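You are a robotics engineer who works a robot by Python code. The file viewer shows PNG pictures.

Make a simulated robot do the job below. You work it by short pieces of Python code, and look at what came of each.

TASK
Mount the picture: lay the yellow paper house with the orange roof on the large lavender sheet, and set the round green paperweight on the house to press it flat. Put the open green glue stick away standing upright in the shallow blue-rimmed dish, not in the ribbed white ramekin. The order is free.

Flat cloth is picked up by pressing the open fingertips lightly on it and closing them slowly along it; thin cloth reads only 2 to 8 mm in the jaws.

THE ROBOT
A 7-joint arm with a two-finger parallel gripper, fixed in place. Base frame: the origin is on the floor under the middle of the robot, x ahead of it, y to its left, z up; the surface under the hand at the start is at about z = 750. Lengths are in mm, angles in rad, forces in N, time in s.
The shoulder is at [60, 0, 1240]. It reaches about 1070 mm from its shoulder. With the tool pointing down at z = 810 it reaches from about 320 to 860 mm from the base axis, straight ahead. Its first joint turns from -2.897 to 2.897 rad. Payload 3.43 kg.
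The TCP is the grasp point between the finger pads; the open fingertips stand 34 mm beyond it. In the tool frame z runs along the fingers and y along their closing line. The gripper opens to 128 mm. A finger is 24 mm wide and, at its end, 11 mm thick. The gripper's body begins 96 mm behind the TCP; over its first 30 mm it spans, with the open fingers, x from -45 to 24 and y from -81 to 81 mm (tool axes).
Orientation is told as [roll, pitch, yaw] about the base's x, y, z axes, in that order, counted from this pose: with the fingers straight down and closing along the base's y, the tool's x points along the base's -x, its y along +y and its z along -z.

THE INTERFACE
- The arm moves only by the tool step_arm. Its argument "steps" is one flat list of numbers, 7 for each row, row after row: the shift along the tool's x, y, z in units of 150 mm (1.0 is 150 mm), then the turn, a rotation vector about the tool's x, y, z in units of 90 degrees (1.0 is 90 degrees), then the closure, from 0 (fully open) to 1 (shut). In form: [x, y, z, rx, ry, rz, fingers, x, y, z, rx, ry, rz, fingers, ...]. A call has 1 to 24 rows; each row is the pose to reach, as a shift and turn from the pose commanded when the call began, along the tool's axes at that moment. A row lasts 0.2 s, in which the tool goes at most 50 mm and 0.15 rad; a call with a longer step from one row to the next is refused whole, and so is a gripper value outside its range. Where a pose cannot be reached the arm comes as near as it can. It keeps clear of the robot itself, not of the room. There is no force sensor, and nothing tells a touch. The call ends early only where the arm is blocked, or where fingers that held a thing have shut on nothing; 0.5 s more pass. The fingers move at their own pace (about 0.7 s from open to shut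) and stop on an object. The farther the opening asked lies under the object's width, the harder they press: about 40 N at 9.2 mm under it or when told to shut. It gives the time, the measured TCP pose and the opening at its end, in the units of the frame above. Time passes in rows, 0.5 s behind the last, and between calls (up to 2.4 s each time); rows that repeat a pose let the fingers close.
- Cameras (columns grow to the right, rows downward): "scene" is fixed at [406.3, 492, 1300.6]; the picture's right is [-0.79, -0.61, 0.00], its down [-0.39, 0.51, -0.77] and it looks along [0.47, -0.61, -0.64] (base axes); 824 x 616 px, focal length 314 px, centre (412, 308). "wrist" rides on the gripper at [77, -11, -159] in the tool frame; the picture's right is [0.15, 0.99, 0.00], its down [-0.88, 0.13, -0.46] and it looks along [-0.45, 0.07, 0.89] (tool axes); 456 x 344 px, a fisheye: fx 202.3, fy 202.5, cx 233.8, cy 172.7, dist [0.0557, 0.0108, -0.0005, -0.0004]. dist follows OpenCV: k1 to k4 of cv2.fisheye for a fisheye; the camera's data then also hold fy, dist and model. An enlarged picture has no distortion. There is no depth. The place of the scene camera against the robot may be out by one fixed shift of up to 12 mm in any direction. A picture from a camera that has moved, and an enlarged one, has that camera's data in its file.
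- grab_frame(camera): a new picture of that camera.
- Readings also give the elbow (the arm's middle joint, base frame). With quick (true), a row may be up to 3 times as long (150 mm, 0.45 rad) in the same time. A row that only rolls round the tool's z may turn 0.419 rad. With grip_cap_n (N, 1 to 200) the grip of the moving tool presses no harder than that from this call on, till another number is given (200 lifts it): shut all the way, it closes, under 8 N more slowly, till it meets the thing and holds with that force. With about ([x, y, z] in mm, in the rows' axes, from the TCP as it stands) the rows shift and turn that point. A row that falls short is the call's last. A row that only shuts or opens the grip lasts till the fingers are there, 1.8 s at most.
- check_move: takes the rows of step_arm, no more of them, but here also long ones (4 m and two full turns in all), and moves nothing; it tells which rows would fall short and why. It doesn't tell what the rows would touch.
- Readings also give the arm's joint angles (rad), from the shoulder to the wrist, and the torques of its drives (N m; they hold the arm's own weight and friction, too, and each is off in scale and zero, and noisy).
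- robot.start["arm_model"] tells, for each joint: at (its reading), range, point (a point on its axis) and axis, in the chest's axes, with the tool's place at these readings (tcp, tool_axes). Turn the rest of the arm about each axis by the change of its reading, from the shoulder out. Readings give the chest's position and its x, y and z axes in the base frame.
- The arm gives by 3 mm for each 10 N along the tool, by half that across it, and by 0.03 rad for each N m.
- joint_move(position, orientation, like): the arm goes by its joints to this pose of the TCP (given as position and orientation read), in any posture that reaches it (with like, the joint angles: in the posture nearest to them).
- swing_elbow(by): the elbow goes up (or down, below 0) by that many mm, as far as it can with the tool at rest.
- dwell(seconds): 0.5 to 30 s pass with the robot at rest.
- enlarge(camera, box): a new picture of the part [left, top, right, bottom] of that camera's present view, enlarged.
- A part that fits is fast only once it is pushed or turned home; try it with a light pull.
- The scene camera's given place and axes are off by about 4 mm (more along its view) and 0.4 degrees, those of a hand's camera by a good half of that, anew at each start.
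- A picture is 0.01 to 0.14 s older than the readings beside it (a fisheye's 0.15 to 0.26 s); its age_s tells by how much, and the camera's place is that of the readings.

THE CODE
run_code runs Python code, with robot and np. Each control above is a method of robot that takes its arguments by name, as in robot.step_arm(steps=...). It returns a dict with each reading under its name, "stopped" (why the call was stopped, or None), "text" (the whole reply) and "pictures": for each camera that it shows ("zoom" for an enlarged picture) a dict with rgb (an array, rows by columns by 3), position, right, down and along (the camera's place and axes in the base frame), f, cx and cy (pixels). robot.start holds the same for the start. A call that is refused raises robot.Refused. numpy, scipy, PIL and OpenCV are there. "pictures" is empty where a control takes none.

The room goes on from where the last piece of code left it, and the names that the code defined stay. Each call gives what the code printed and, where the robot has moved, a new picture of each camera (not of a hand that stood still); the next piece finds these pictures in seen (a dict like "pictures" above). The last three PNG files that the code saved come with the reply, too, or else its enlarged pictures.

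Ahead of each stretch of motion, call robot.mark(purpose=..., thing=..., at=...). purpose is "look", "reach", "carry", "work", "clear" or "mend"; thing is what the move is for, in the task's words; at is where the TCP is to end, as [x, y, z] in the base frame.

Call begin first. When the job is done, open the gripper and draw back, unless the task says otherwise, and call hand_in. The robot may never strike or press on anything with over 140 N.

Request:
begin()

```text
The code runs in /workdir/runs/start0.
clock: 0.0
position: [749.8, -182.5, 1086.7]
orientation: [0.002, 0.001, 0.0]
gripper_width: 128.1
joint angles: [0.826, 1.628, -1.407, 1.215, 1.567, -1.745, 0.394]
joint torques: [-2.08, 26.97, 16.4, 0.95, -0.08, -0.07, 0.0]
elbow: [386.6, -293.0, 1271.3]
chest position: [60.3, 0.3, 1240.3]
chest axes: [[1.0, -0.0001, 0.0], [0.0001, 1.0, 0.0001], [0.0, -0.0001, 1.0]]
at 0 s; pictures: scene, wrist
```

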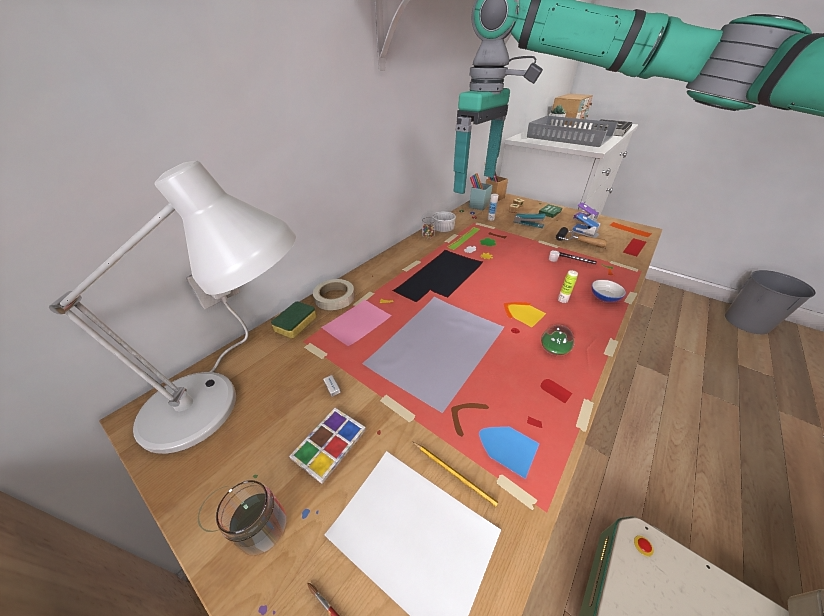

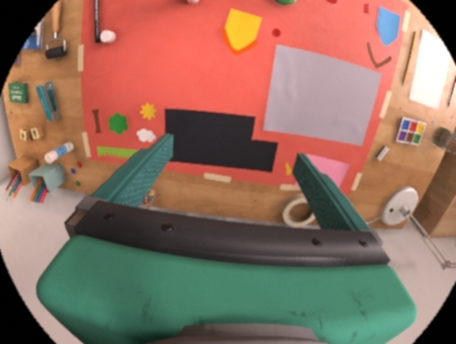

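```python
import os
from PIL import Image
print(robot.start.keys())
print(robot.start['arm_model'])
for k,v in robot.start['pictures'].items():
    print(k,{a:b for a,b in v.items() if a!='rgb'})
z1=robot.enlarge(camera='scene',box=[480,240,640,370])
z2=robot.enlarge(camera='scene',box=[490,285,570,345])
z3=robot.enlarge(camera='wrist',box=[160,0,320,100])
for z in (z1,z2,z3):
    print(z['text'])
    print({a:b for a,b in z['pictures']['zoom'].items() if a!='rgb'}, z['pictures']['zoom']['rgb'].shape)
```

```text
dict_keys(['stopped', 'text', 'clock', 'position', 'orientation', 'gripper_width', 'joint angles', 'joint torques', 'elbow', 'chest position', 'chest axes', 'pictures', 'arm_model'])
{'at': [0.82519, 1.62874, -1.40604, 1.21475, 1.56783, -1.74463, 0.39444], 'range': [[-2.86234, 2.86234], [-1.46608, 2.16421], [-2.56563, 2.56563], [0.03491, 2.56563], [-2.86234, 2.86234], [-2.00713, 2.00713], [-3.00197, 3.00197]], 'point': [[0.1, 0.1, 100.2], [0.1, 0.1, 0.2], [88.4, -95.6, 7.7], [323.5, -291.3, 32.0], [451.3, -282.1, 53.3], [689.6, -183.0, 98.8], [689.6, -183.0, 28.8]], 'axis': [[0.0, -0.0001, -1.0], [-0.7347, -0.6784, 0.0001], [0.6772, -0.7335, 0.0579], [-0.1592, -0.0693, 0.9848], [0.9094, 0.378, 0.1736], [0.3839, -0.9234, 0.0001], [0.0006, 0.0001, -1.0]], 'slides': [False, False, False, False, False, False, False], 'tcp': [689.7, -183.0, -152.2], 'tool_axes': [[-1.0, 0.0005, -0.0006], [0.0005, 1.0, 0.0001], [0.0006, 0.0001, -1.0]]}
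scene {'position': array([ 406.3,  492. , 1300.6]), 'right': array([-0.7903, -0.6127,  0.    ]), 'down': array([-0.3933,  0.5073, -0.7668]), 'along': array([ 0.4698, -0.606 , -0.6419]), 'f': 314.4, 'cx': 412.0, 'cy': 308.0, 'age_s': 0.037}
wrist {'position': array([ 674.4, -193.9, 1247. ]), 'right': array([-1.459e-01,  9.893e-01, -9.000e-04]), 'down': array([0.8802, 0.1303, 0.4562]), 'along': array([ 0.4516,  0.0657, -0.8898]), 'f': 202.3, 'cx': 233.8, 'cy': 172.7, 'fy': 202.5, 'dist': array([ 0.0557,  0.0108, -0.0005, -0.0004]), 'model': 'fisheye', 'age_s': 0.222}
4.74 times; it has an f, cx and cy of its own
{'position': array([ 406.3,  492. , 1300.6]), 'right': array([-0.7903, -0.6127,  0.    ]), 'down': array([-0.3933,  0.5073, -0.7668]), 'along': array([ 0.4698, -0.606 , -0.6419]), 'f': 1489.8, 'cx': -289.3, 'cy': 322.2, 'age_s': 0.037} (616, 824, 3)
10.27 times; it has an f, cx and cy of its own
{'position': array([ 406.3,  492. , 1300.6]), 'right': array([-0.7903, -0.6127,  0.    ]), 'down': array([-0.3933,  0.5073, -0.7668]), 'along': array([ 0.4698, -0.606 , -0.6419]), 'f': 3227.9, 'cx': -799.5, 'cy': 236.1, 'age_s': 0.037} (616, 824, 3)
2.15 times; it has an f, cx and cy of its own
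{'position': array([ 674.4, -193.9, 1247. ]), 'right': array([-1.459e-01,  9.893e-01, -9.000e-04]), 'down': array([0.8802, 0.1303, 0.4562]), 'along': array([ 0.4516,  0.0657, -0.8898]), 'f': 434.5, 'cx': 208.1, 'cy': 556.5, 'age_s': 0.222} (456, 456, 3)
at 0 s; pictures: 002_zoom.png, 003_zoom.png, 004_zoom.png
```

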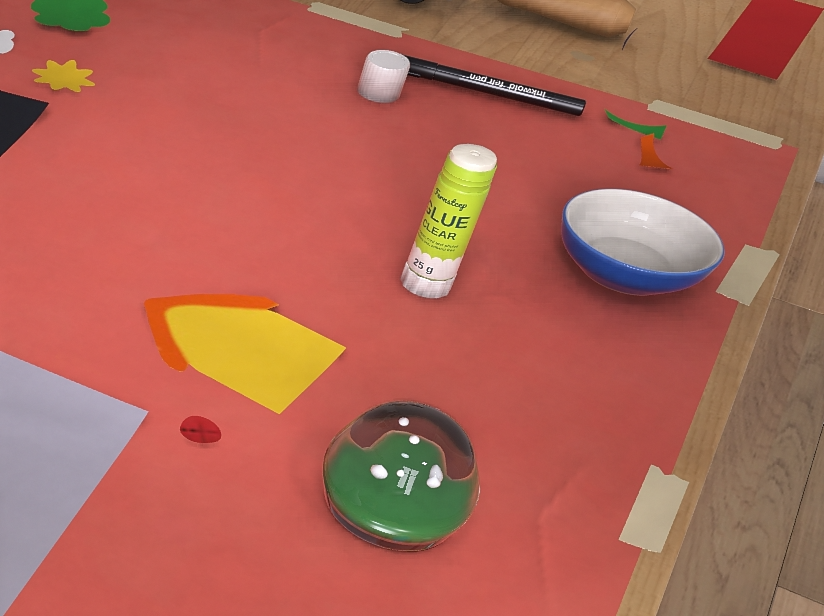

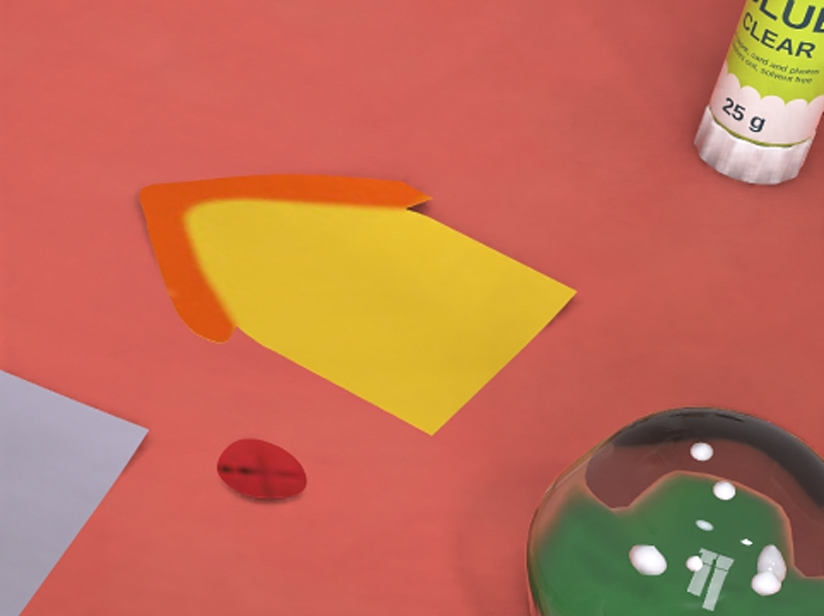

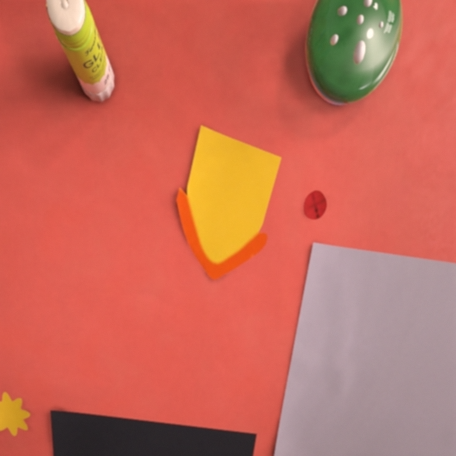

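```python
import cv2
from scipy.spatial.transform import Rotation as Rot
np.set_printoptions(precision=1,suppress=True)
def ray(p,u,v):
    if p.get('model')=='fisheye':
        K=np.array([[p['f'],0,p['cx']],[0,p['fy'],p['cy']],[0,0,1]])
        x,y=cv2.fisheye.undistortPoints(np.array([[[u,v]]],float),K,np.array(p['dist'],float))[0,0]
    else:
        x=(u-p['cx'])/p['f']; y=(v-p['cy'])/p['f']
    d=np.array(p['along'])+x*np.array(p['right'])+y*np.array(p['down'])
    return np.array(p['position'],float),d/np.linalg.norm(d)
def onz(p,u,v,z=750):
    o,d=ray(p,u,v); return o+d*(z-o[2])/d[2]
def tri(*obs):
    A=np.zeros((3,3));b=np.zeros(3);rs=[]
    for p,u,v in obs:
        o,d=ray(p,u,v);M=np.eye(3)-np.outer(d,d);A+=M;b+=M@o;rs.append((M,o))
    X=np.linalg.solve(A,b)
    return X,np.array([np.linalg.norm(M@(X-o)) for M,o in rs])
def proj(p,X):
    X=np.atleast_2d(X)-np.array(p['position'])
    c=np.stack([X@p['right'],X@p['down'],X@p['along']],1)
    if p.get('model')=='fisheye':
        K=np.array([[p['f'],0,p['cx']],[0,p['fy'],p['cy']],[0,0,1]])
        return cv2.fisheye.projectPoints(c[None],np.zeros(3),np.zeros(3),K,np.array(p['dist'],float))[0][0]
    return np.stack([p['cx']+p['f']*c[:,0]/c[:,2],p['cy']+p['f']*c[:,1]/c[:,2]],1)
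def zoom(cam,box): return robot.enlarge(camera=cam,box=box)['pictures']['zoom']
Z1,Z2,Z3=[z['pictures']['zoom'] for z in (z1,z2,z3)]
S0=robot.start['pictures']['scene'];W0=robot.start['pictures']['wrist']
for n,a,b in [('base-',(577,292),(201,125)),('base+',(432,435),(281,157)),('apex',(141,188),(214,279)),('eave-',(431,198),(180,189)),('eave+',(224,343),(266,235)),('sheet',(149,430),(314,242))]:
    print(n,*tri((Z2,*a),(Z3,*b)),onz(Z2,*a),onz(Z3,*b))
print('black',*tri((Z1,49,103),(Z3,51,410)))
print('glue top',*tri((Z1,473,155),(Z3,65,4)))
print('sheet',[onz(S0,*a) for a in [(434,297),(504,326),(444,412),(363,362)]])
print('sheet',[onz(W0,*a) for a in [(264,130),(277,44),(382,72),(362,145)]])
Z4=zoom('scene',[545,255,635,315])
Z5=zoom('scene',[520,315,600,365])
Z6=zoom('wrist',[210,0,280,60])
```

```text
base- [ 515.3 -224.9  751.2] [4.1 4.1] [ 512.2 -229.5  750. ] [ 518.9 -223.5  750. ]
base+ [ 525.1 -152.7  748.9] [4. 4.] [ 521.4 -154.   750. ] [ 529.3 -151.4  750. ]
apex [ 623.6 -197.   750.8] [3.7 3.7] [ 620.6 -199.7  750. ] [ 627.  -195.6  750. ]
eave- [ 560.2 -237.7  752.2] [4.5 4.5] [ 557.  -243.7  750. ] [ 564.  -236.2  750. ]
eave+ [ 581.  -154.4  748.1] [4.5 4.5] [ 576.4 -154.5  750. ] [ 585.7 -153.   750. ]
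sheet [ 580.7 -109.   751.6] [4.1 4.1] [ 577.5 -112.7  750. ] [ 584.4 -107.3  750. ]
black [ 769.2 -353.7  754.3] [3.4 3.4]
glue top [ 499.5 -313.4  840. ] [3.3 3.3]
sheet [array([ 789.7, -104.7,  750. ]), array([ 579.7, -115.2,  750. ]), array([565.7, 184.3, 750. ]), array([780.3, 190.7, 750. ])]
sheet [array([795.3, -99.2, 750. ]), array([ 583.6, -107.4,  750. ]), array([571.5, 188.8, 750. ]), array([783.3, 196.6, 750. ])]
at 0 s; pictures: 005_zoom.png, 006_zoom.png, 007_zoom.png
```

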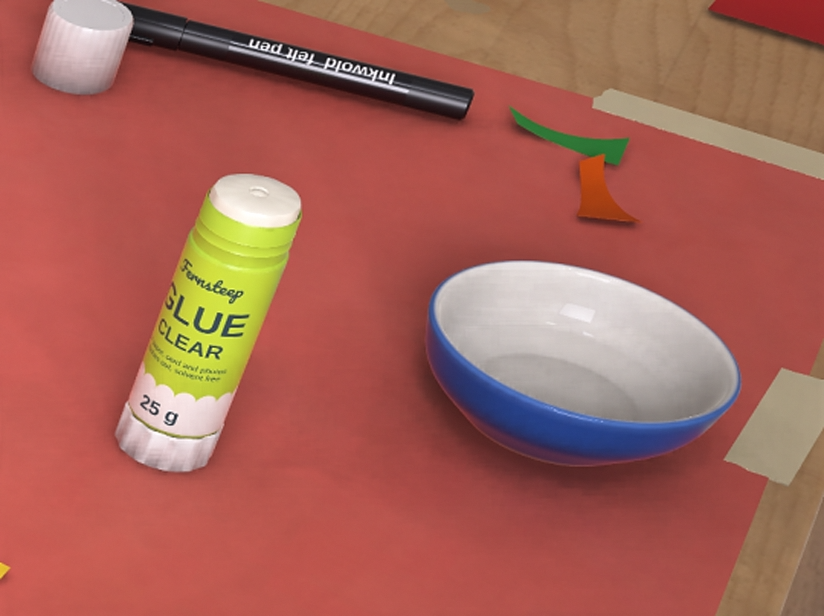

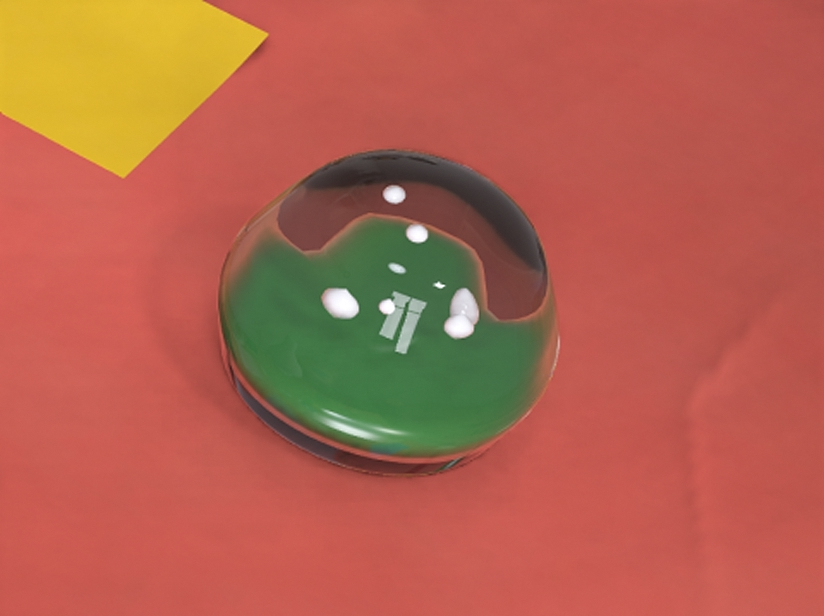

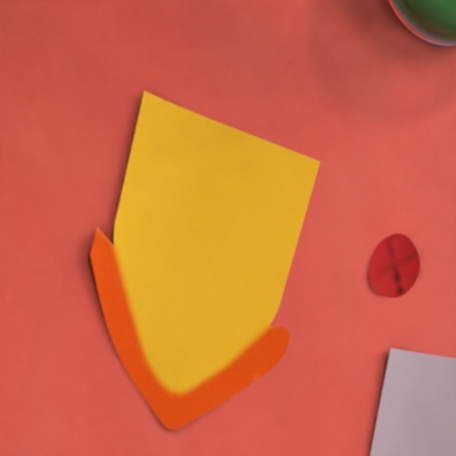

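```python
from scipy.optimize import least_squares
def fitcirc(P):
    P=np.array(P)[:,:2]
    r=least_squares(lambda q:np.linalg.norm(P-q[:2],axis=1)-q[2],[*P.mean(0),20]);return r.x,np.abs(r.fun).max()
rim=[(428,310),(440,280),(475,264),(520,260),(580,267),(640,287),(700,323),(733,360),(740,385),(728,411),(690,426),(640,428),(580,418),(520,398),(465,365),(437,335)]
for z in (770,775,780,785,790): print(z,fitcirc([onz(Z4,*a,z) for a in rim]))
print('glue base',fitcirc([onz(Z4,*a,750) for a in [(115,437),(122,452),(140,465),(165,471),(190,471),(208,464)]]))
for z in (835,840,845): print('top',z,onz(Z4,259,192,z))
print('dish inner bottom',[ (z,fitcirc([onz(Z4,*a,z) for a in [(487,368),(510,357),(540,357),(580,366),(615,385),(636,410)]])) for z in (753,757)])
for z in (750,755,760,765):print('pw',z,fitcirc([onz(Z5,*a,z) for a in [(228,380),(260,420),(310,455),(360,472),(410,476),(460,465)]]))
Z7=zoom('scene',[430,70,560,205])
Z8=zoom('wrist',[80,100,380,260])
Z9=zoom('scene',[410,170,570,260])
```

```text
770 (array([ 406.4, -418.4,   43.7]), np.float64(0.9415936993483598))
775 (array([ 406.4, -409.8,   43.2]), np.float64(0.9327207850419299))
780 (array([ 406.4, -401.2,   42.8]), np.float64(0.92384787021183))
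785 (array([ 406.4, -392.6,   42.4]), np.float64(0.9149749556429896))
790 (array([ 406.4, -384.1,   42. ]), np.float64(0.9061020411279017))
glue base (array([ 495.8, -315.7,   13.9]), np.float64(0.5356365426444558))
top 835 [ 497.8 -328.5  835. ]
top 840 [ 496.8 -319.7  840. ]
top 845 [ 495.8 -310.9  845. ]
dish inner bottom [(753, (array([ 405. , -410.9,   21.9]), np.float64(0.17299423261655278))), (757, (array([ 405. , -404.3,   21.7]), np.float64(0.17173057865946717)))]
pw 750 (array([ 453.1, -122. ,   29.8]), np.float64(0.2960023704488499))
pw 755 (array([ 452.7, -116.4,   29.6]), np.float64(0.29331437239727975))
pw 760 (array([ 452.3, -110.8,   29.3]), np.float64(0.29062637416350157))
pw 765 (array([ 451.8, -105.2,   29. ]), np.float64(0.2879383759106169))
at 0 s; pictures: 008_zoom.png, 009_zoom.png, 010_zoom.png
```

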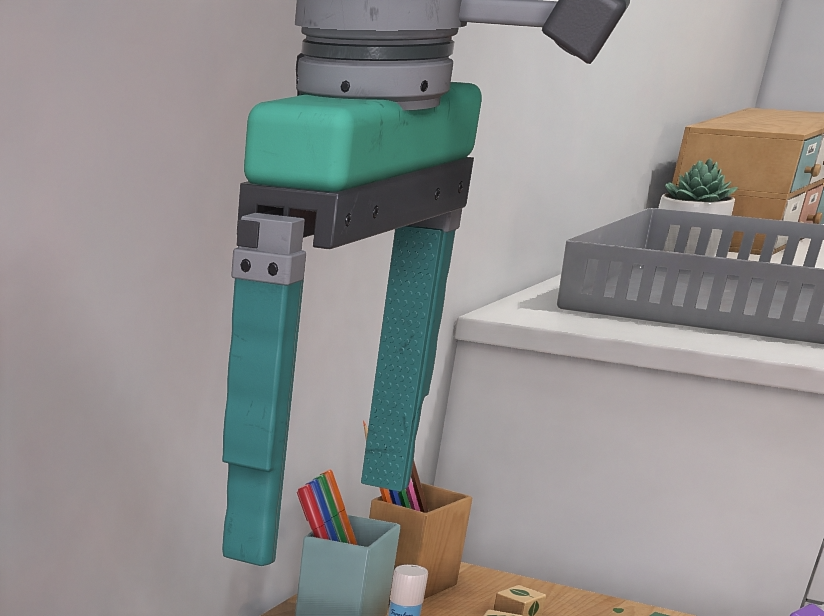

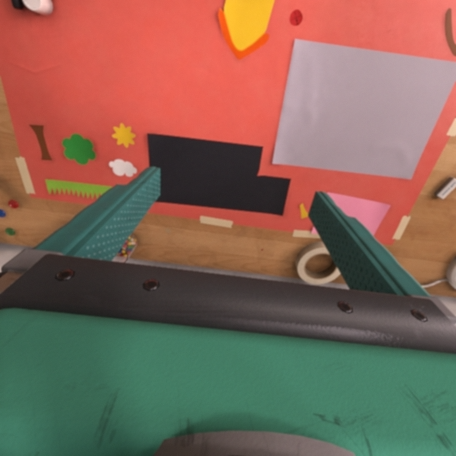

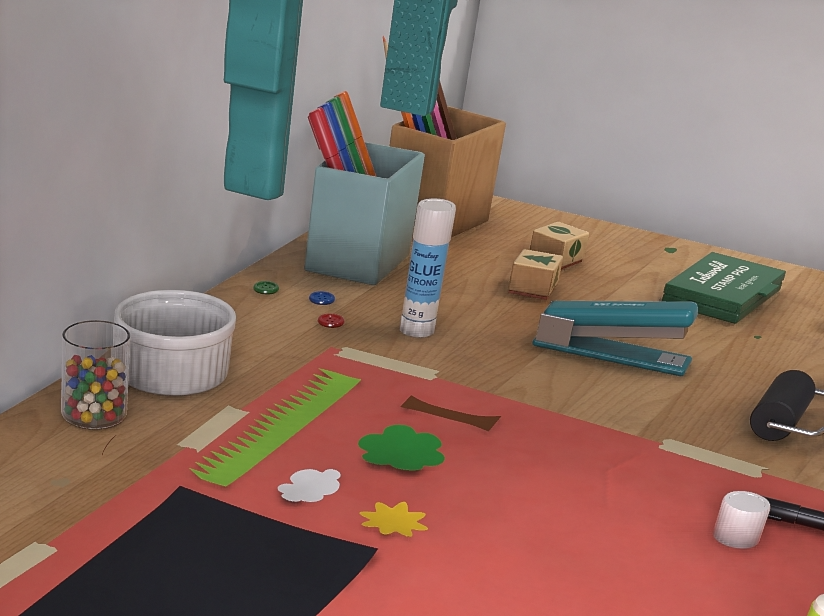

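```python
R0=np.diag([-1.,1,-1])
def RT(rpy): return Rot.from_euler('xyz',rpy).as_matrix()@R0
cmd={'p':np.array(robot.start['position'],float),'R':RT([0,0,0]),'g':0.0}
def gw(w): return float(np.clip(1-w/128.,0,1))
def rows_from(poses):
    out=[]
    for p,R,g in poses:
        d=cmd['R'].T@(np.array(p)-cmd['p'])/150
        rv=Rot.from_matrix(cmd['R'].T@R).as_rotvec()/(np.pi/2)
        out+= [*map(float,d),*map(float,rv),float(np.clip(g,0,1))]
    return out
log=[]
def run(poses,**kw):
    r=robot.step_arm(steps=rows_from(poses),**kw)
    cmd['p'],cmd['R'],cmd['g']=np.array(poses[-1][0],float),poses[-1][1],poses[-1][2]
    log.append((dict(cmd),r))
    print('cmd',cmd['p'],'|',r['position'],r['orientation'],'w',r['gripper_width'],'stop',r['stopped'])
    print(' q',r['joint angles'],'tau',r['joint torques'])
    return r
def bez(P,n=400):
    P=[np.array(p,float) for p in P];t=np.linspace(0,1,n)[:,None]
    from math import comb
    k=len(P)-1
    return sum(comb(k,i)*(1-t)**(k-i)*t**i*P[i] for i in range(k+1))
def path(ctrl,yaw=None,g=None,vmax=42,n=None,grange=(0,1),R=None,rrange=(0,1)):
    C=bez([cmd['p']]+list(ctrl));s=np.r_[0,np.cumsum(np.linalg.norm(np.diff(C,axis=0),axis=1))]
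    R1=R if R is not None else (cmd['R'] if yaw is None else RT([0,0,yaw]))
    g1=cmd['g'] if g is None else g
    rv=Rot.from_matrix(R1@cmd['R'].T).as_rotvec()
    if n is None: n=int(max(2,np.ceil(1.5*s[-1]/vmax),np.ceil(1.5*np.linalg.norm(rv)/0.13/(rrange[1]-rrange[0]))))
    out=[]
    for i in range(1,n+1):
        t=i/n;e=3*t*t-2*t**3
        p=np.array([np.interp(e*s[-1],s,C[:,k]) for k in range(3)])
        a=np.clip((t-grange[0])/(grange[1]-grange[0]),0,1)
        b=np.clip((e-rrange[0])/(rrange[1]-rrange[0]),0,1)
        out.append((p,Rot.from_rotvec(rv*b).as_matrix()@cmd['R'],cmd['g']+(g1-cmd['g'])*a))
    return out
Y=RT([0,0,-0.135])
print(robot.check_move(steps=rows_from([([500,-313,900],Y,.5),([500,-313,825],Y,.5),([409,-402,870],Y,.5),([409,-402,830],Y,.5),([409,-402,910],Y,.5),([555,-193,830],Y,.5),([555,-193,783],Y,.5),([670,40,830],Y,.5),([457,-119,860],Y,.5),([457,-119,790],Y,.5),([670,40,790],Y,.5)]))['text'])
# finger tip corners as the cameras should see them
p0=np.array(robot.start['position'])
tips=np.array([p0+[sx*12,sy*o,-34] for sy in(-1,1) for o in (64,75) for sx in(-1,1)])
print(tips);print(proj(Z7,tips));print(proj(Z8,tips))
```

```text
every row is in reach
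[[ 737.8 -246.5 1052.7]
 [ 761.8 -246.5 1052.7]
 [ 737.8 -257.5 1052.7]
 [ 761.8 -257.5 1052.7]
 [ 737.8 -118.5 1052.7]
 [ 761.8 -118.5 1052.7]
 [ 737.8 -107.5 1052.7]
 [ 761.8 -107.5 1052.7]]
[[391.8 493.4]
 [351.4 484.5]
 [401.2 488.1]
 [361.  479.4]
 [268.1 562.3]
 [225.2 551.3]
 [256.1 569. ]
 [213.  557.8]]
[[160.4 166.5]
 [160.2 193.8]
 [146.7 164.5]
 [147.2 192. ]
 [313.5 188.2]
 [305.7 213.4]
 [326.1 190. ]
 [317.7 215. ]]
at 0 s; pictures: scene, wrist
```

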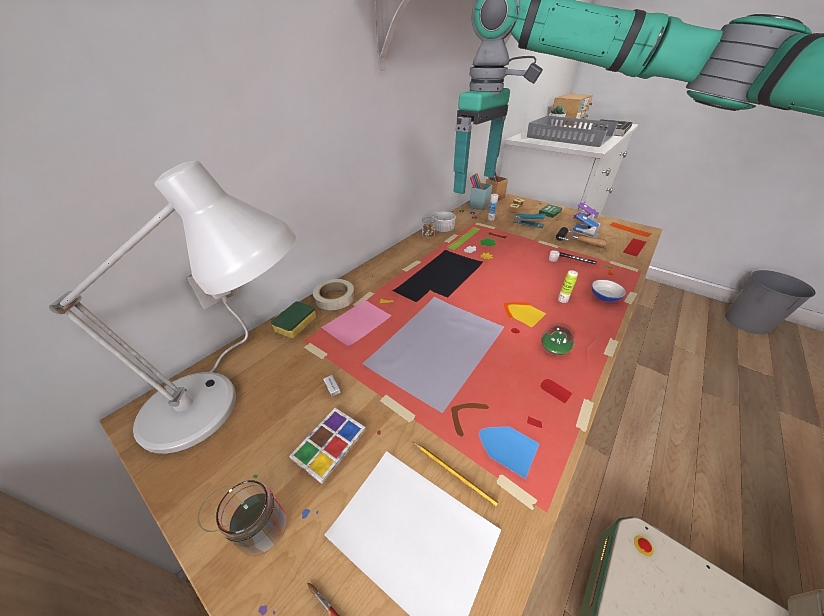

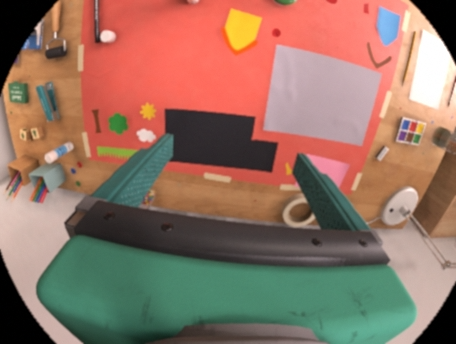

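```python
robot.mark(purpose='reach',thing='open green glue stick',at=[500,-313,825])
r=run(path([[560,-285,1050],[500,-313,980],[500,-313,895]],yaw=-0.135,g=gw(62),vmax=46,grange=(0.1,0.8)))
W1=r['pictures']['wrist'];print({a:b for a,b in W1.items() if a!='rgb'})
def zat(cam,P,X,h):
    u,v=proj(P,X)[0]
    H,Wd=P['rgb'].shape[:2]
    hx=h*(824/616 if cam=='scene' else 1)
    return zoom(cam,[int(max(0,u-hx)),int(max(0,v-h)),int(min(Wd,u+hx)),int(min(H,v+h))])
A1=zat('wrist',W1,[500,-313,810],40)
A2=zat('wrist',W1,[409,-402,770],42)
A3=zat('wrist',W1,[565,-175,750],48)
```

```text
cmd [ 500. -313.  895.] | [499.6, -314.2, 895.5] [0.001, -0.004, -0.131] w 61.6 stop None
 q [1.51, 1.351, -1.611, 1.89, 1.349, -1.6, 0.511] tau [-1.69, 20.92, 17.77, 3.32, -0.08, -0.04, 0.14]
Traceback (most recent call last):
  File "code5", line 3, in <module>
    W1=r['pictures']['wrist'];print({a:b for a,b in W1.items() if a!='rgb'})
       ~~~~~~~~~~~~~^^^^^^^^^
KeyError: 'wrist'
at 3 s; pictures: scene, wrist
```

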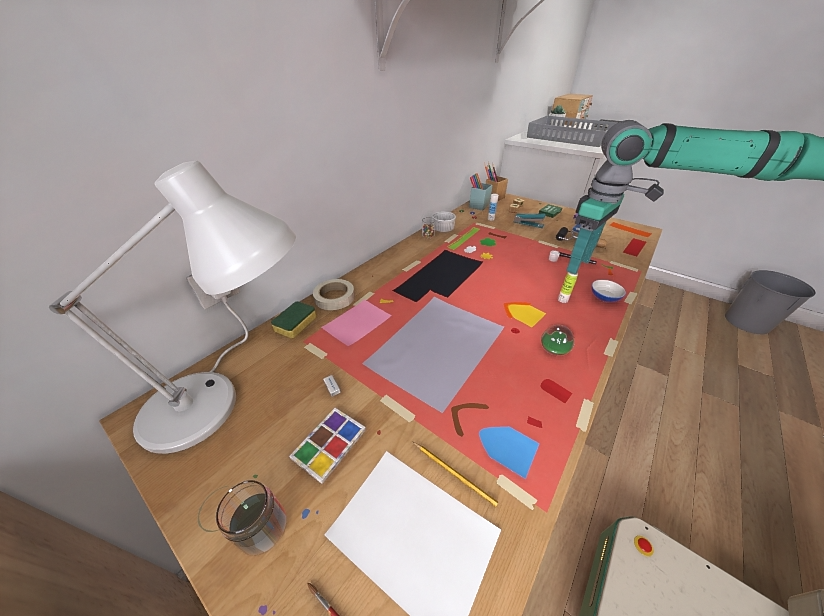

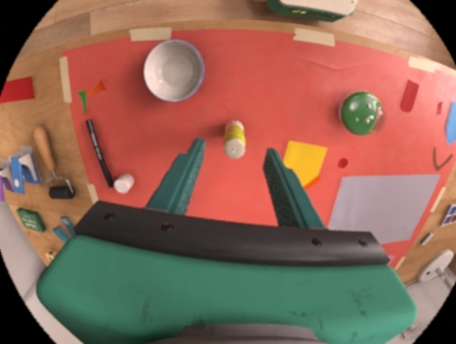

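```python
W1=seen['wrist'];S1=seen['scene'];print({a:b for a,b in W1.items() if a!='rgb'})
def zat(cam,P,X,h):
    u,v=proj(P,X)[0]
    H,Wd=P['rgb'].shape[:2]
    hx=h*(824/616 if cam=='scene' else 1)
    return zoom(cam,[int(max(0,u-hx)),int(max(0,v-h)),int(min(Wd,u+hx)),int(min(H,v+h))])
A1=zat('wrist',W1,[500,-313,810],45)
A2=zat('wrist',W1,[409,-402,770],40)
A3=zat('wrist',W1,[510,-160,750],55)
```

```text
{'position': array([ 421.5, -314.9, 1054.4]), 'right': array([-0.,  1.,  0.]), 'down': array([0.9, 0. , 0.5]), 'along': array([ 0.5,  0. , -0.9]), 'f': 202.3, 'cx': 233.8, 'cy': 172.7, 'fy': 202.5, 'dist': array([ 0.1,  0. , -0. , -0. ]), 'model': 'fisheye', 'age_s': 0.232}
at 3 s; pictures: 015_zoom.png, 016_zoom.png, 017_zoom.png
```

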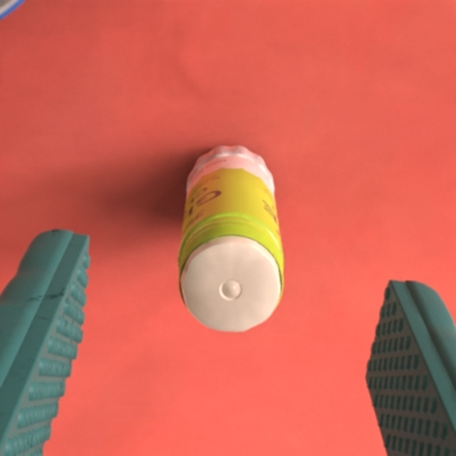

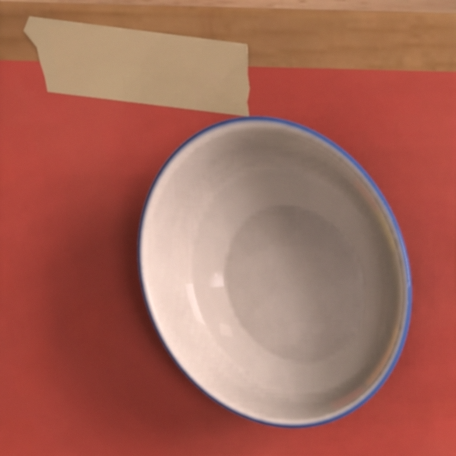

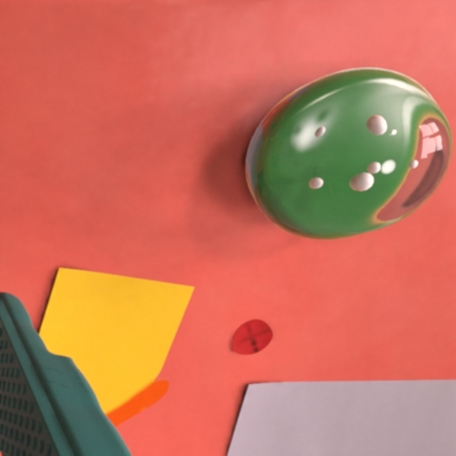

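```python
print('top',*tri((A1,231,290),(Z3,65,4)),*tri((A1,231,290),(Z4,259,192)),onz(A1,231,290,842))
print('base',fitcirc([onz(A1,*a,750) for a in [(189,177),(198,159),(216,147),(241,146),(262,157),(273,176)]]))
for n,a,b,c in [('base-',(59,267),(144,91),(577,292)),('base+',(195,287),(321,161),(432,435)),('sheet',(247,383),(391,348),(149,430)),('ladybug',(252,337),(394,265),(262,470))]:
    print(n,*tri((A3,*a),(Z6,*b)),*tri((A3,*a),(Z2,*c)),onz(A3,*a),onz(Z6,*b))
rim2=[(250,117),(195,135),(155,180),(139,245),(150,310),(190,378),(245,416),(295,427),(350,412),(395,365),(412,290),(398,225),(360,165),(305,127)]
for z in (772,776,780,784): print(z,fitcirc([onz(A2,*a,z) for a in rim2]),fitcirc([onz(Z4,*a,z) for a in rim])[0])
fl=[(285,205),(245,220),(225,265),(235,315),(270,350),(305,360),(345,340),(358,290),(345,243),(318,215)]
for z in (750,753,757,760): print(z,fitcirc([onz(A2,*a,z) for a in fl]))
def tipsof(r,w=None):
    R=RT(r['orientation']);p=np.array(r['position']);w=r['gripper_width'] if w is None else w
    return np.array([p+R@[sx*12,sy*(w/2+o),34] for sy in(-1,1) for o in (0,11) for sx in(1,-1)])
print(proj(A1,tipsof(r)))
B1=zat('scene',S1,[500,-313,850],35);print(proj(B1,tipsof(r)))
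```

```text
top [ 502.6 -312.2  839.4] [0.2 0.2] [ 498.1 -312.3  845.1] [2.3 2.3] [ 501.8 -312.5  842. ]
base (array([ 502.3, -312. ,   13.8]), np.float64(0.12185572584835391))
base- [ 518.9 -223.9  748.9] [0.4 0.4] [ 514.4 -225.7  753.9] [2.9 2.9] [ 518.7 -224.5  750. ] [ 519.1 -223.5  750. ]
base+ [ 528.9 -151.1  746.9] [0.7 0.7] [ 524.5 -154.2  750.9] [3.2 3.2] [ 528.2 -153.5  750. ] [ 529.4 -150.8  750. ]
sheet [ 584.8 -107.8  746.5] [1. 1.] [ 579.7 -112.6  751.4] [2.6 2.6] [ 583.4 -111.2  750. ] [ 584.8 -107.6  750. ]
ladybug [ 556.8 -113.5  746.7] [0.7 0.7] [ 552.3 -117.1  750.6] [2.8 2.8] [ 555.6 -116.3  750. ] [ 557.2 -113.5  750. ]
772 (array([ 413.4, -396.7,   42.6]), np.float64(0.3109961266558656)) [ 406.4 -415.    43.5]
776 (array([ 413.5, -395.5,   42. ]), np.float64(0.30659108224885046)) [ 406.4 -408.1   43.2]
780 (array([ 413.6, -394.4,   41.4]), np.float64(0.3021860380491219)) [ 406.4 -401.2   42.8]
784 (array([ 413.7, -393.2,   40.8]), np.float64(0.2977809937293756)) [ 406.4 -394.4   42.5]
750 (array([ 413.1, -397.9,   22.9]), np.float64(0.6493100508720424))
753 (array([ 413.1, -397.1,   22.7]), np.float64(0.6429108060714697))
757 (array([ 413.3, -396. ,   22.4]), np.float64(0.6343784796811995))
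760 (array([ 413.3, -395.1,   22.2]), np.float64(0.6279792349552196))
[[ 84.5 239.4]
 [ 75.7 344.8]
 [ 31.1 231.9]
 [ 25.  338. ]
 [376.4 280.7]
 [353.1 382. ]
 [427.3 287.9]
 [401.5 388.5]]
[[515.2 257.4]
 [436.2 227.3]
 [530.4 243.8]
 [451.7 214. ]
 [426.  337.7]
 [345.2 304.9]
 [409.3 352.7]
 [328.2 319.5]]
at 3 s; pictures: 018_zoom.png
```

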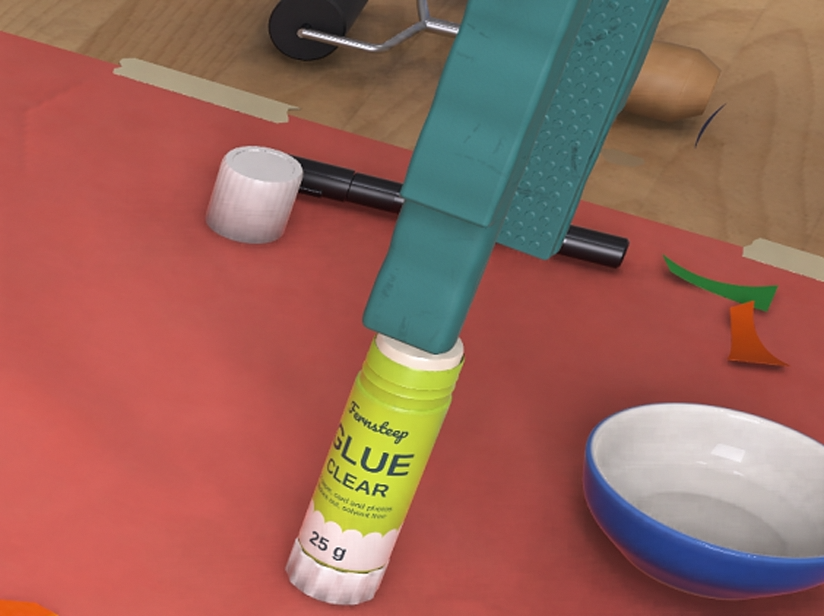

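```python
robot.mark(purpose='reach',thing='open green glue stick',at=[502.5,-313.3,822])
P=path([[502.5,-313.3,860],[502.5,-313.3,822]],n=5)
P.append((P[-1][0],P[-1][1],1.0))
r=run(P,grip_cap_n=15)
```

```text
cmd [ 502.5 -313.3  822. ] | [501.9, -313.2, 822.5] [0.003, -0.001, -0.14] w 25.7 stop None
 q [1.508, 1.265, -1.702, 1.826, 1.246, -1.522, 0.483] tau [-1.06, 20.68, 17.33, 4.15, -0.1, -0.11, -0.04]
at 7 s; pictures: scene, wrist
```

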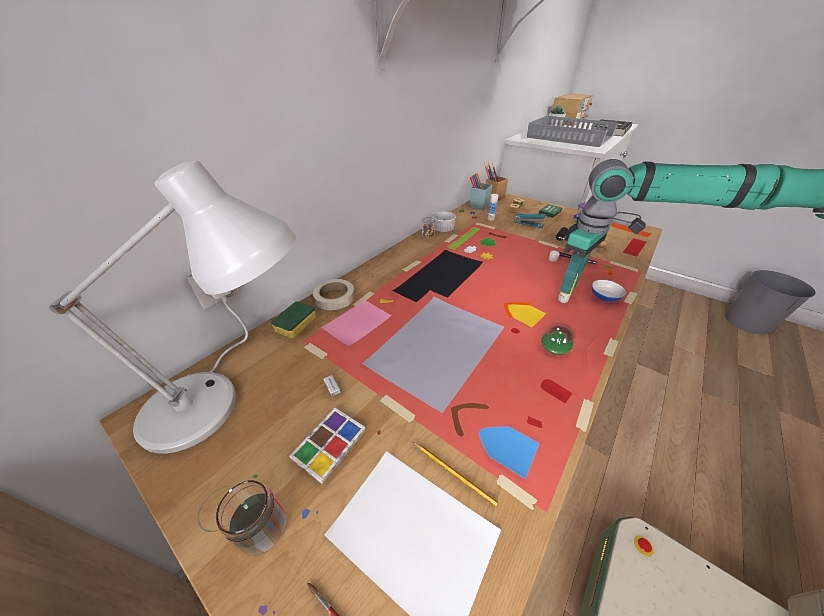

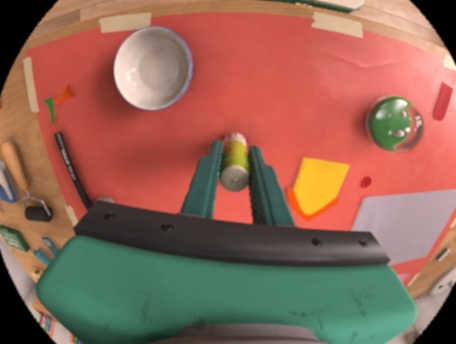

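```python
W2=seen['wrist'];S2=seen['scene'];r2=r
C1=zat('scene',S2,[480,-330,780],30);print(proj(C1,tipsof(r)))
C2=zat('wrist',W2,[413,-396,770],48)
C3=zat('wrist',W2,[555,-180,750],45)
```

```text
[[389.3 281.9]
 [303.1 244.1]
 [407.6 265.1]
 [321.6 227.8]
 [345.7 322.2]
 [258.7 283.2]
 [326.6 339.8]
 [239.3 300.3]]
at 7 s; pictures: 021_zoom.png, 022_zoom.png, 023_zoom.png
```

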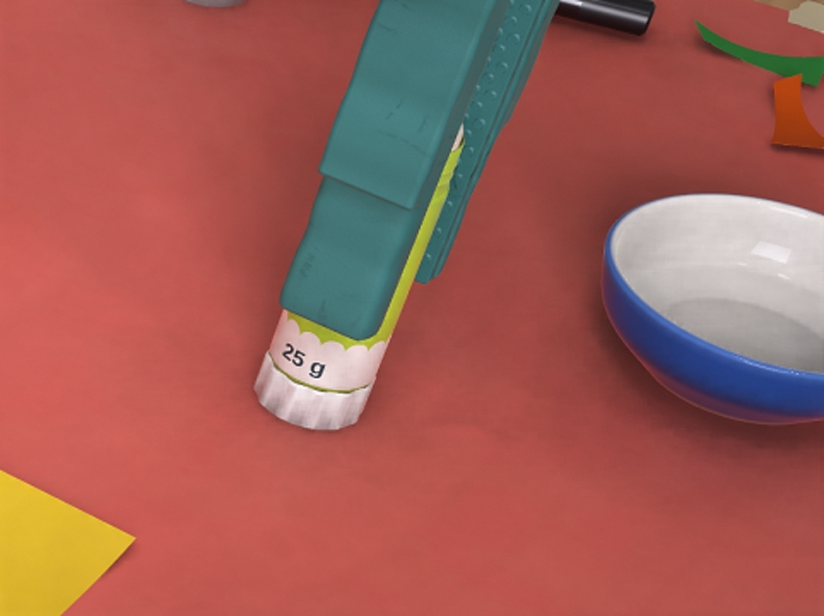

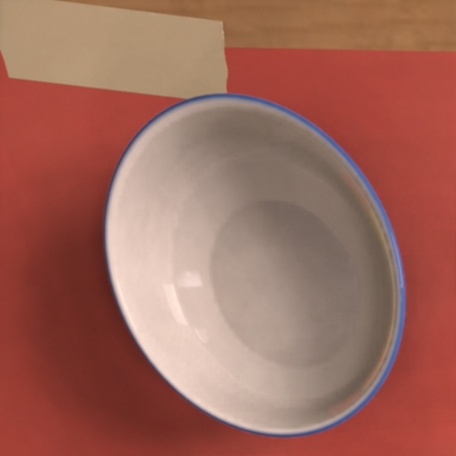

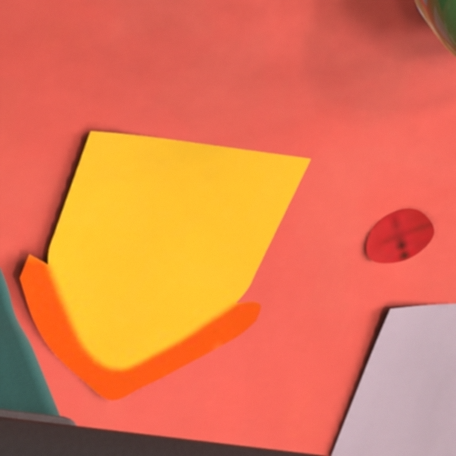

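```python
r0=robot.start; r1=log[0][1]
def corr(p,x):
    q=dict(p); wr=abs(p['position'][1]-492)>1
    a=x[6:12] if wr else x[0:6]
    M=np.stack([p['right'],p['down'],p['along']],1)
    q['position']=np.array(p['position'])+M@a[:3]
    M2=M@Rot.from_rotvec(a[3:]/1000).as_matrix()
    q['right'],q['down'],q['along']=M2.T
    return q
LM={'base-':[(A3,59,267),(Z6,144,91),(Z2,577,292),(C3,90,130)],
'base+':[(A3,195,287),(Z6,321,161),(Z2,432,435),(C3,311,158)],
'sheet':[(A3,247,383),(Z6,391,348),(Z2,149,430),(C3,390,308)],
'bug':[(A3,252,337),(Z6,394,265),(Z2,262,470),(C3,399,236)],
'eave-':[(Z6,98,227),(Z2,431,198),(C3,29,253)],
'black':[(Z1,49,103),(Z3,51,410)],
'gtop':[(A1,231,290),(Z3,65,4),(Z4,259,192)],
'tape1':[(A2,48,92),(C2,9,77),(Z4,782,369)],
'tape2':[(A2,247,43),(C2,222,20),(Z4,786,485)],
}
KN=[(A1,tipsof(r1)[0],(90,236)),(A1,tipsof(r1)[4],(389,280)),(Z8,tipsof(r0)[0],(161,167)),(Z8,tipsof(r0)[4],(316,191)),
(B1,tipsof(r1)[0],(550,259)),(B1,tipsof(r1)[7],(362,323)),(B1,tipsof(r1)[6],(444,355)),
(C1,tipsof(r2)[0],(428,284)),(C1,tipsof(r2)[7],(278,305)),(C1,tipsof(r2)[6],(367,343)),
(Z7,tipsof(r0)[0],(404,492)),(Z7,tipsof(r0)[1],(362,484)),(Z7,tipsof(r0)[7],(222,556)),(Z7,tipsof(r0)[6],(266,567))]
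rim3=[(225,94),(170,107),(125,155),(105,225),(117,300),(160,372),(220,420),(280,437),(345,420),(390,372),(406,295),(385,215),(345,150),(290,108)]
fl3=[(272,200),(232,215),(210,260),(222,315),(260,355),(298,367),(343,345),(359,290),(343,240),(310,210)]
CI={'rim':[(Z4,rim),(A2,rim2),(C2,rim3)],'floor':[(Z4,[(487,368),(510,357),(540,357),(580,366),(615,385),(636,410)]),(A2,fl),(C2,fl3)]}
def bundle():
    names=list(LM);cn=list(CI)
    x0=np.r_[np.zeros(12),np.concatenate([tri(*LM[n])[0] for n in names]),np.concatenate([[413,-396,770,30] for c in cn])]
    def res(x):
        o=[x[0:3]/7,x[3:6]/7,x[6:9]/2.2,x[9:12]/4]
        for i,n in enumerate(names):
            X=x[12+3*i:15+3*i]
            for p,u,v in LM[n]:
                c,d=ray(corr(p,x),u,v);e=X-c;o.append((e-d*(e@d))/0.5)
        for p,X,(u,v) in KN:
            c,d=ray(corr(p,x),u,v);e=X-c;o.append((e-d*(e@d))/0.7)
        for i,n in enumerate(cn):
            q=x[12+3*len(names)+4*i:][:4]
            for p,pts in CI[n]:
                pc=corr(p,x);o.append(np.array([np.linalg.norm(onz(pc,*a,q[2])[:2]-q[:2])-q[3] for a in pts])/1.3)
        return np.concatenate(o)
    s=least_squares(res,x0);sd=np.sqrt(np.diag(np.linalg.inv(s.jac.T@s.jac)));x=s.x
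    print('cam',x[:12],'rms',np.sqrt(np.mean(s.fun**2)))
    for i,n in enumerate(names):print(n,x[12+3*i:15+3*i],sd[12+3*i:15+3*i])
    for i,n in enumerate(cn):print(n,x[12+3*len(names)+4*i:][:4])
    return x
XC=bundle()
print('glue base',[(z,fitcirc([onz(corr(Z4,XC),*a,z) for a in [(115,437),(122,452),(140,465),(165,471),(190,471),(208,464)]])[0]) for z in (748,750,752)])
print('glue base now',[(z,fitcirc([onz(corr(C1,XC),*a,z) for a in [(254,390),(260,406),(280,422),(308,430),(335,430),(355,422)]])[0]) for z in (748,750,752)])
```

```text
cam [-2.3 -0.4  7.3  2.9 -4.   3.6 -0.7 -0.6  1.  -2.3 -3.5 -3.2] rms 0.9251965743496323
base- [ 520.5 -226.4  749.8] [0.4 0.5 0.6]
base+ [ 530.3 -154.   747.7] [0.5 0.6 0.7]
sheet [ 585.7 -111.3  749.2] [0.5 0.6 0.7]
bug [ 558.1 -116.7  747.9] [0.5 0.6 0.7]
eave- [ 565.  -238.9  751.5] [0.4 0.6 0.7]
black [ 774.7 -355.9  751.9] [0.6 1.2 1.4]
gtop [ 504.  -314.3  839.3] [0.4 0.5 0.6]
tape1 [ 362.6 -470.6  748.9] [0.6 1.  1.2]
tape2 [ 350.  -406.3  749.3] [0.5 0.7 1. ]
rim [ 415.3 -397.2  778.7   42.1]
floor [ 414.6 -398.3  756.    22.8]
glue base [(748, array([ 504.7, -314.5,   13.8])), (750, array([ 504.4, -311.6,   13.8])), (752, array([ 504. , -308.6,   13.7]))]
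glue base now [(748, array([ 504.6, -313.7,   13.4])), (750, array([ 504.3, -310.8,   13.3])), (752, array([ 503.9, -307.9,   13.3]))]
at 7 s; pictures: none, as the robot has not moved
```

```python
T=np.array([413.2,-397.4,829.0])
P=path([[502.5,-313.3,895],[450,-363,905],[T[0],T[1],915],[T[0],T[1],880],[T[0],T[1],836]],n=11)
P+=[(np.array([T[0],T[1],z]),P[-1][1],1.0) for z in (833,830.5,829)]
print(np.array([[np.linalg.norm(p[:2]-T[:2]),p[2]-822+748.5] for p,_,_ in P]).T)
assert all(p[2]-73.5>795 for p,_,_ in P if 12<np.linalg.norm(p[:2]-T[:2])<75)
robot.mark(purpose='carry',thing='open green glue stick',at=T.tolist())
r=run(P)
S3=robot.grab_frame(camera='scene')['pictures']['scene'];W3=robot.grab_frame(camera='wrist')['pictures']['wrist']
D1=zat('scene',S3,[408,-402,780],28)
D2=zat('wrist',W3,[413,-396,770],55)
```

```text
[[122.5 120.7 113.2  96.9  73.   45.3  18.3   3.4   0.3   0.    0.    0.
    0.    0. ]
 [753.4 766.7 785.3 803.9 817.6 824.2 819.7 800.6 780.8 767.4 762.5 759.5
  757.  755.5]]
cmd [ 413.2 -397.4  829. ] | [413.4, -397.9, 831.1] [-0.002, 0.002, -0.137] w 25.6 stop None
 q [1.742, 1.3, -1.723, 1.866, 1.264, -1.511, 0.293] tau [-1.59, 19.59, 14.48, 3.56, 0.23, -0.15, 0.02]
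at 11 s; pictures: scene, wrist, 027_zoom.png, 028_zoom.png
```

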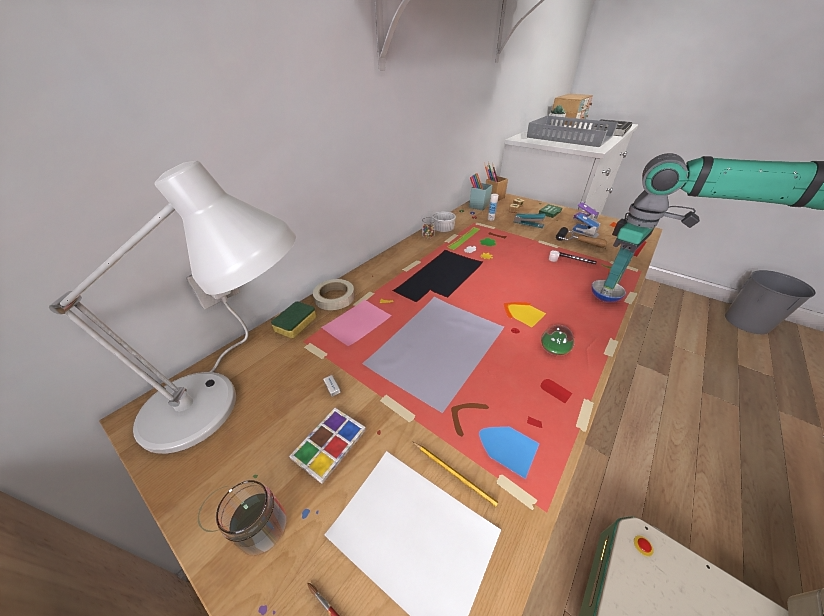

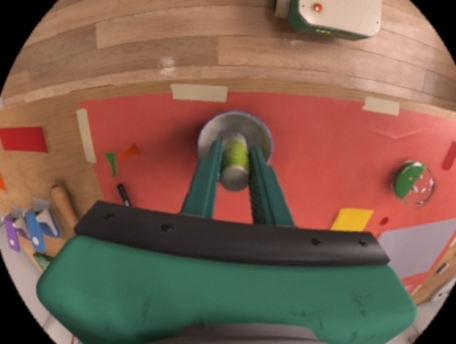

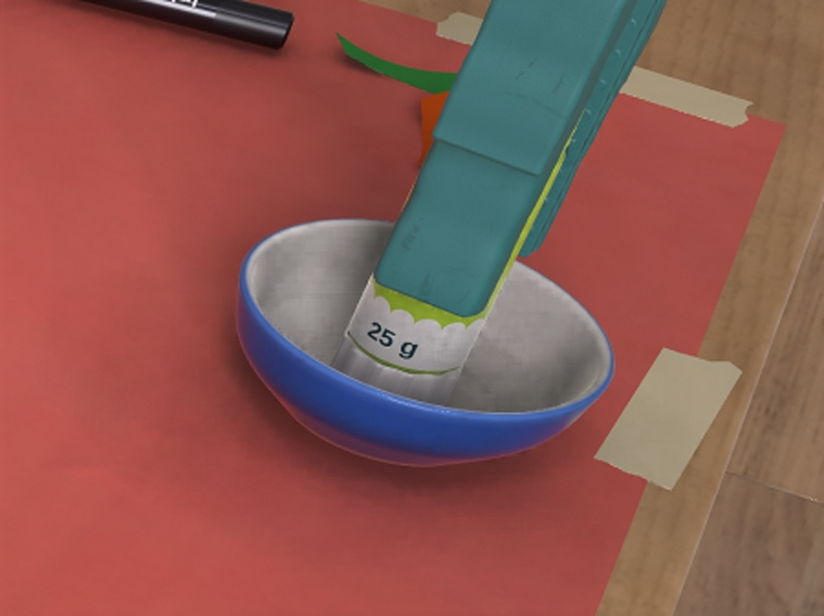

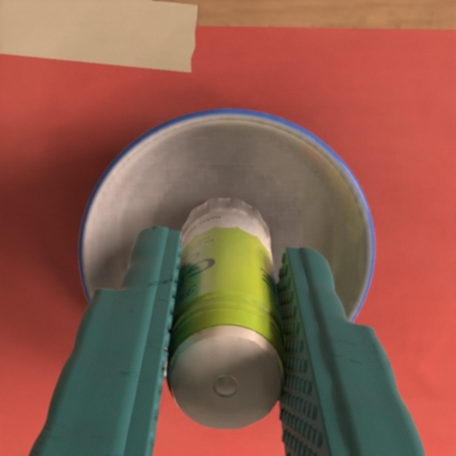

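```python
r3=r
robot.mark(purpose='clear',thing='open green glue stick',at=[413.2,-397.4,900])
p=cmd['p'];R=cmd['R']
P=[(p+[0,0,1.0],R,gw(30)),(p+[0,0,1.5],R,gw(40)),(p+[0,0,3],R,gw(45)),(p+[0,0,15],R,gw(45)),(p+[0,0,42],R,gw(45)),(p+[0,0,71],R,gw(45))]
r=run(P)
assert r['stopped'] is None and r['gripper_width']>40
robot.mark(purpose='reach',thing='yellow paper house with the orange roof',at=[559,-194,782])
r=run(path([[425,-380,935],[559,-194,920],[559,-194,812]],n=9))
r4=r
S4=robot.grab_frame(camera='scene')['pictures']['scene'];W4=robot.grab_frame(camera='wrist')['pictures']['wrist']
E1=zat('scene',S4,[480,-290,780],50)
E2=zat('wrist',W4,[565,-194,750],55)
```

```text
cmd [ 413.2 -397.4  900. ] | [413.5, -397.9, 900.2] [-0.001, 0.001, -0.137] w 44.5 stop None
 q [1.744, 1.375, -1.625, 1.916, 1.368, -1.587, 0.314] tau [-2.5, 21.18, 18.05, 2.62, 0.04, -0.12, 0.02]
Traceback (most recent call last):
  File "code12", line 8, in <module>
    r=run(path([[425,-380,935],[559,-194,920],[559,-194,812]],n=9))
  File "code4", line 14, in run
    r=robot.step_arm(steps=rows_from(poses),**kw)
Refused: row 5 steps farther than a row can; nothing moved
at 13 s; pictures: scene, wrist
```

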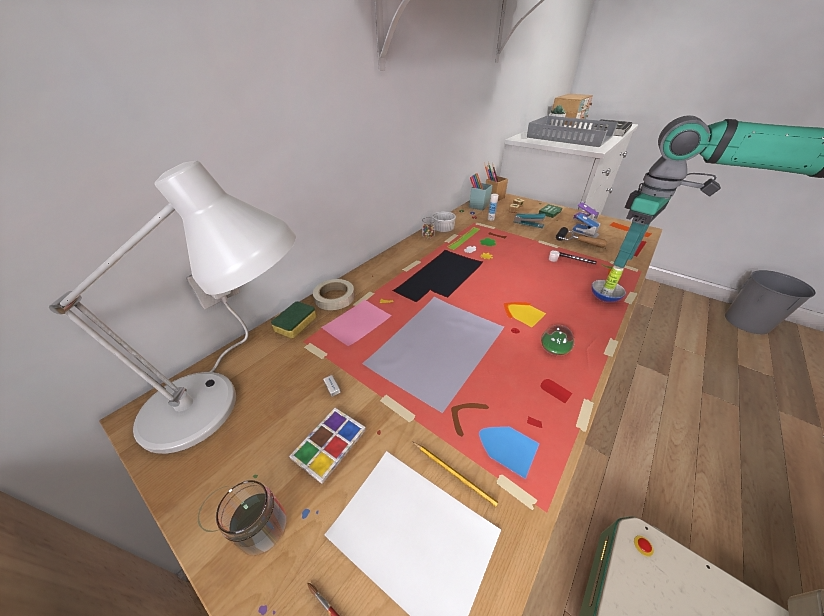

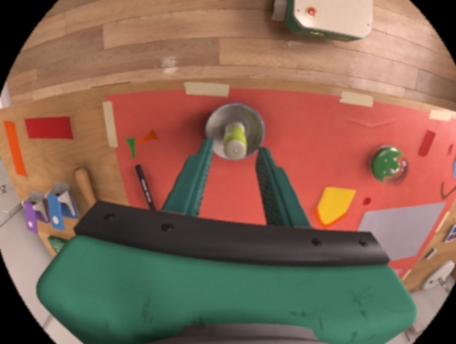

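```python
robot.mark(purpose='reach',thing='yellow paper house with the orange roof',at=[559,-194,782])
r=run(path([[440,-360,925],[559,-194,905],[559,-194,812]],vmax=46))
r4=r
S4=robot.grab_frame(camera='scene')['pictures']['scene'];W4=robot.grab_frame(camera='wrist')['pictures']['wrist']
E1=zat('scene',S4,[480,-290,780],50)
E2=zat('wrist',W4,[565,-194,750],55)
E3=zat('wrist',W4,[460,-122,770],48)
```

```text
cmd [ 559. -194.  812.] | [558.5, -195.5, 812.1] [-0.001, 0.003, -0.137] w 44.5 stop None
 q [1.271, 1.236, -1.705, 1.834, 1.213, -1.536, 0.73] tau [-1.16, 20.56, 17.48, 3.97, -0.12, 0.01, 0.02]
at 15 s; pictures: scene, wrist, 036_zoom.png, 037_zoom.png, 038_zoom.png
```

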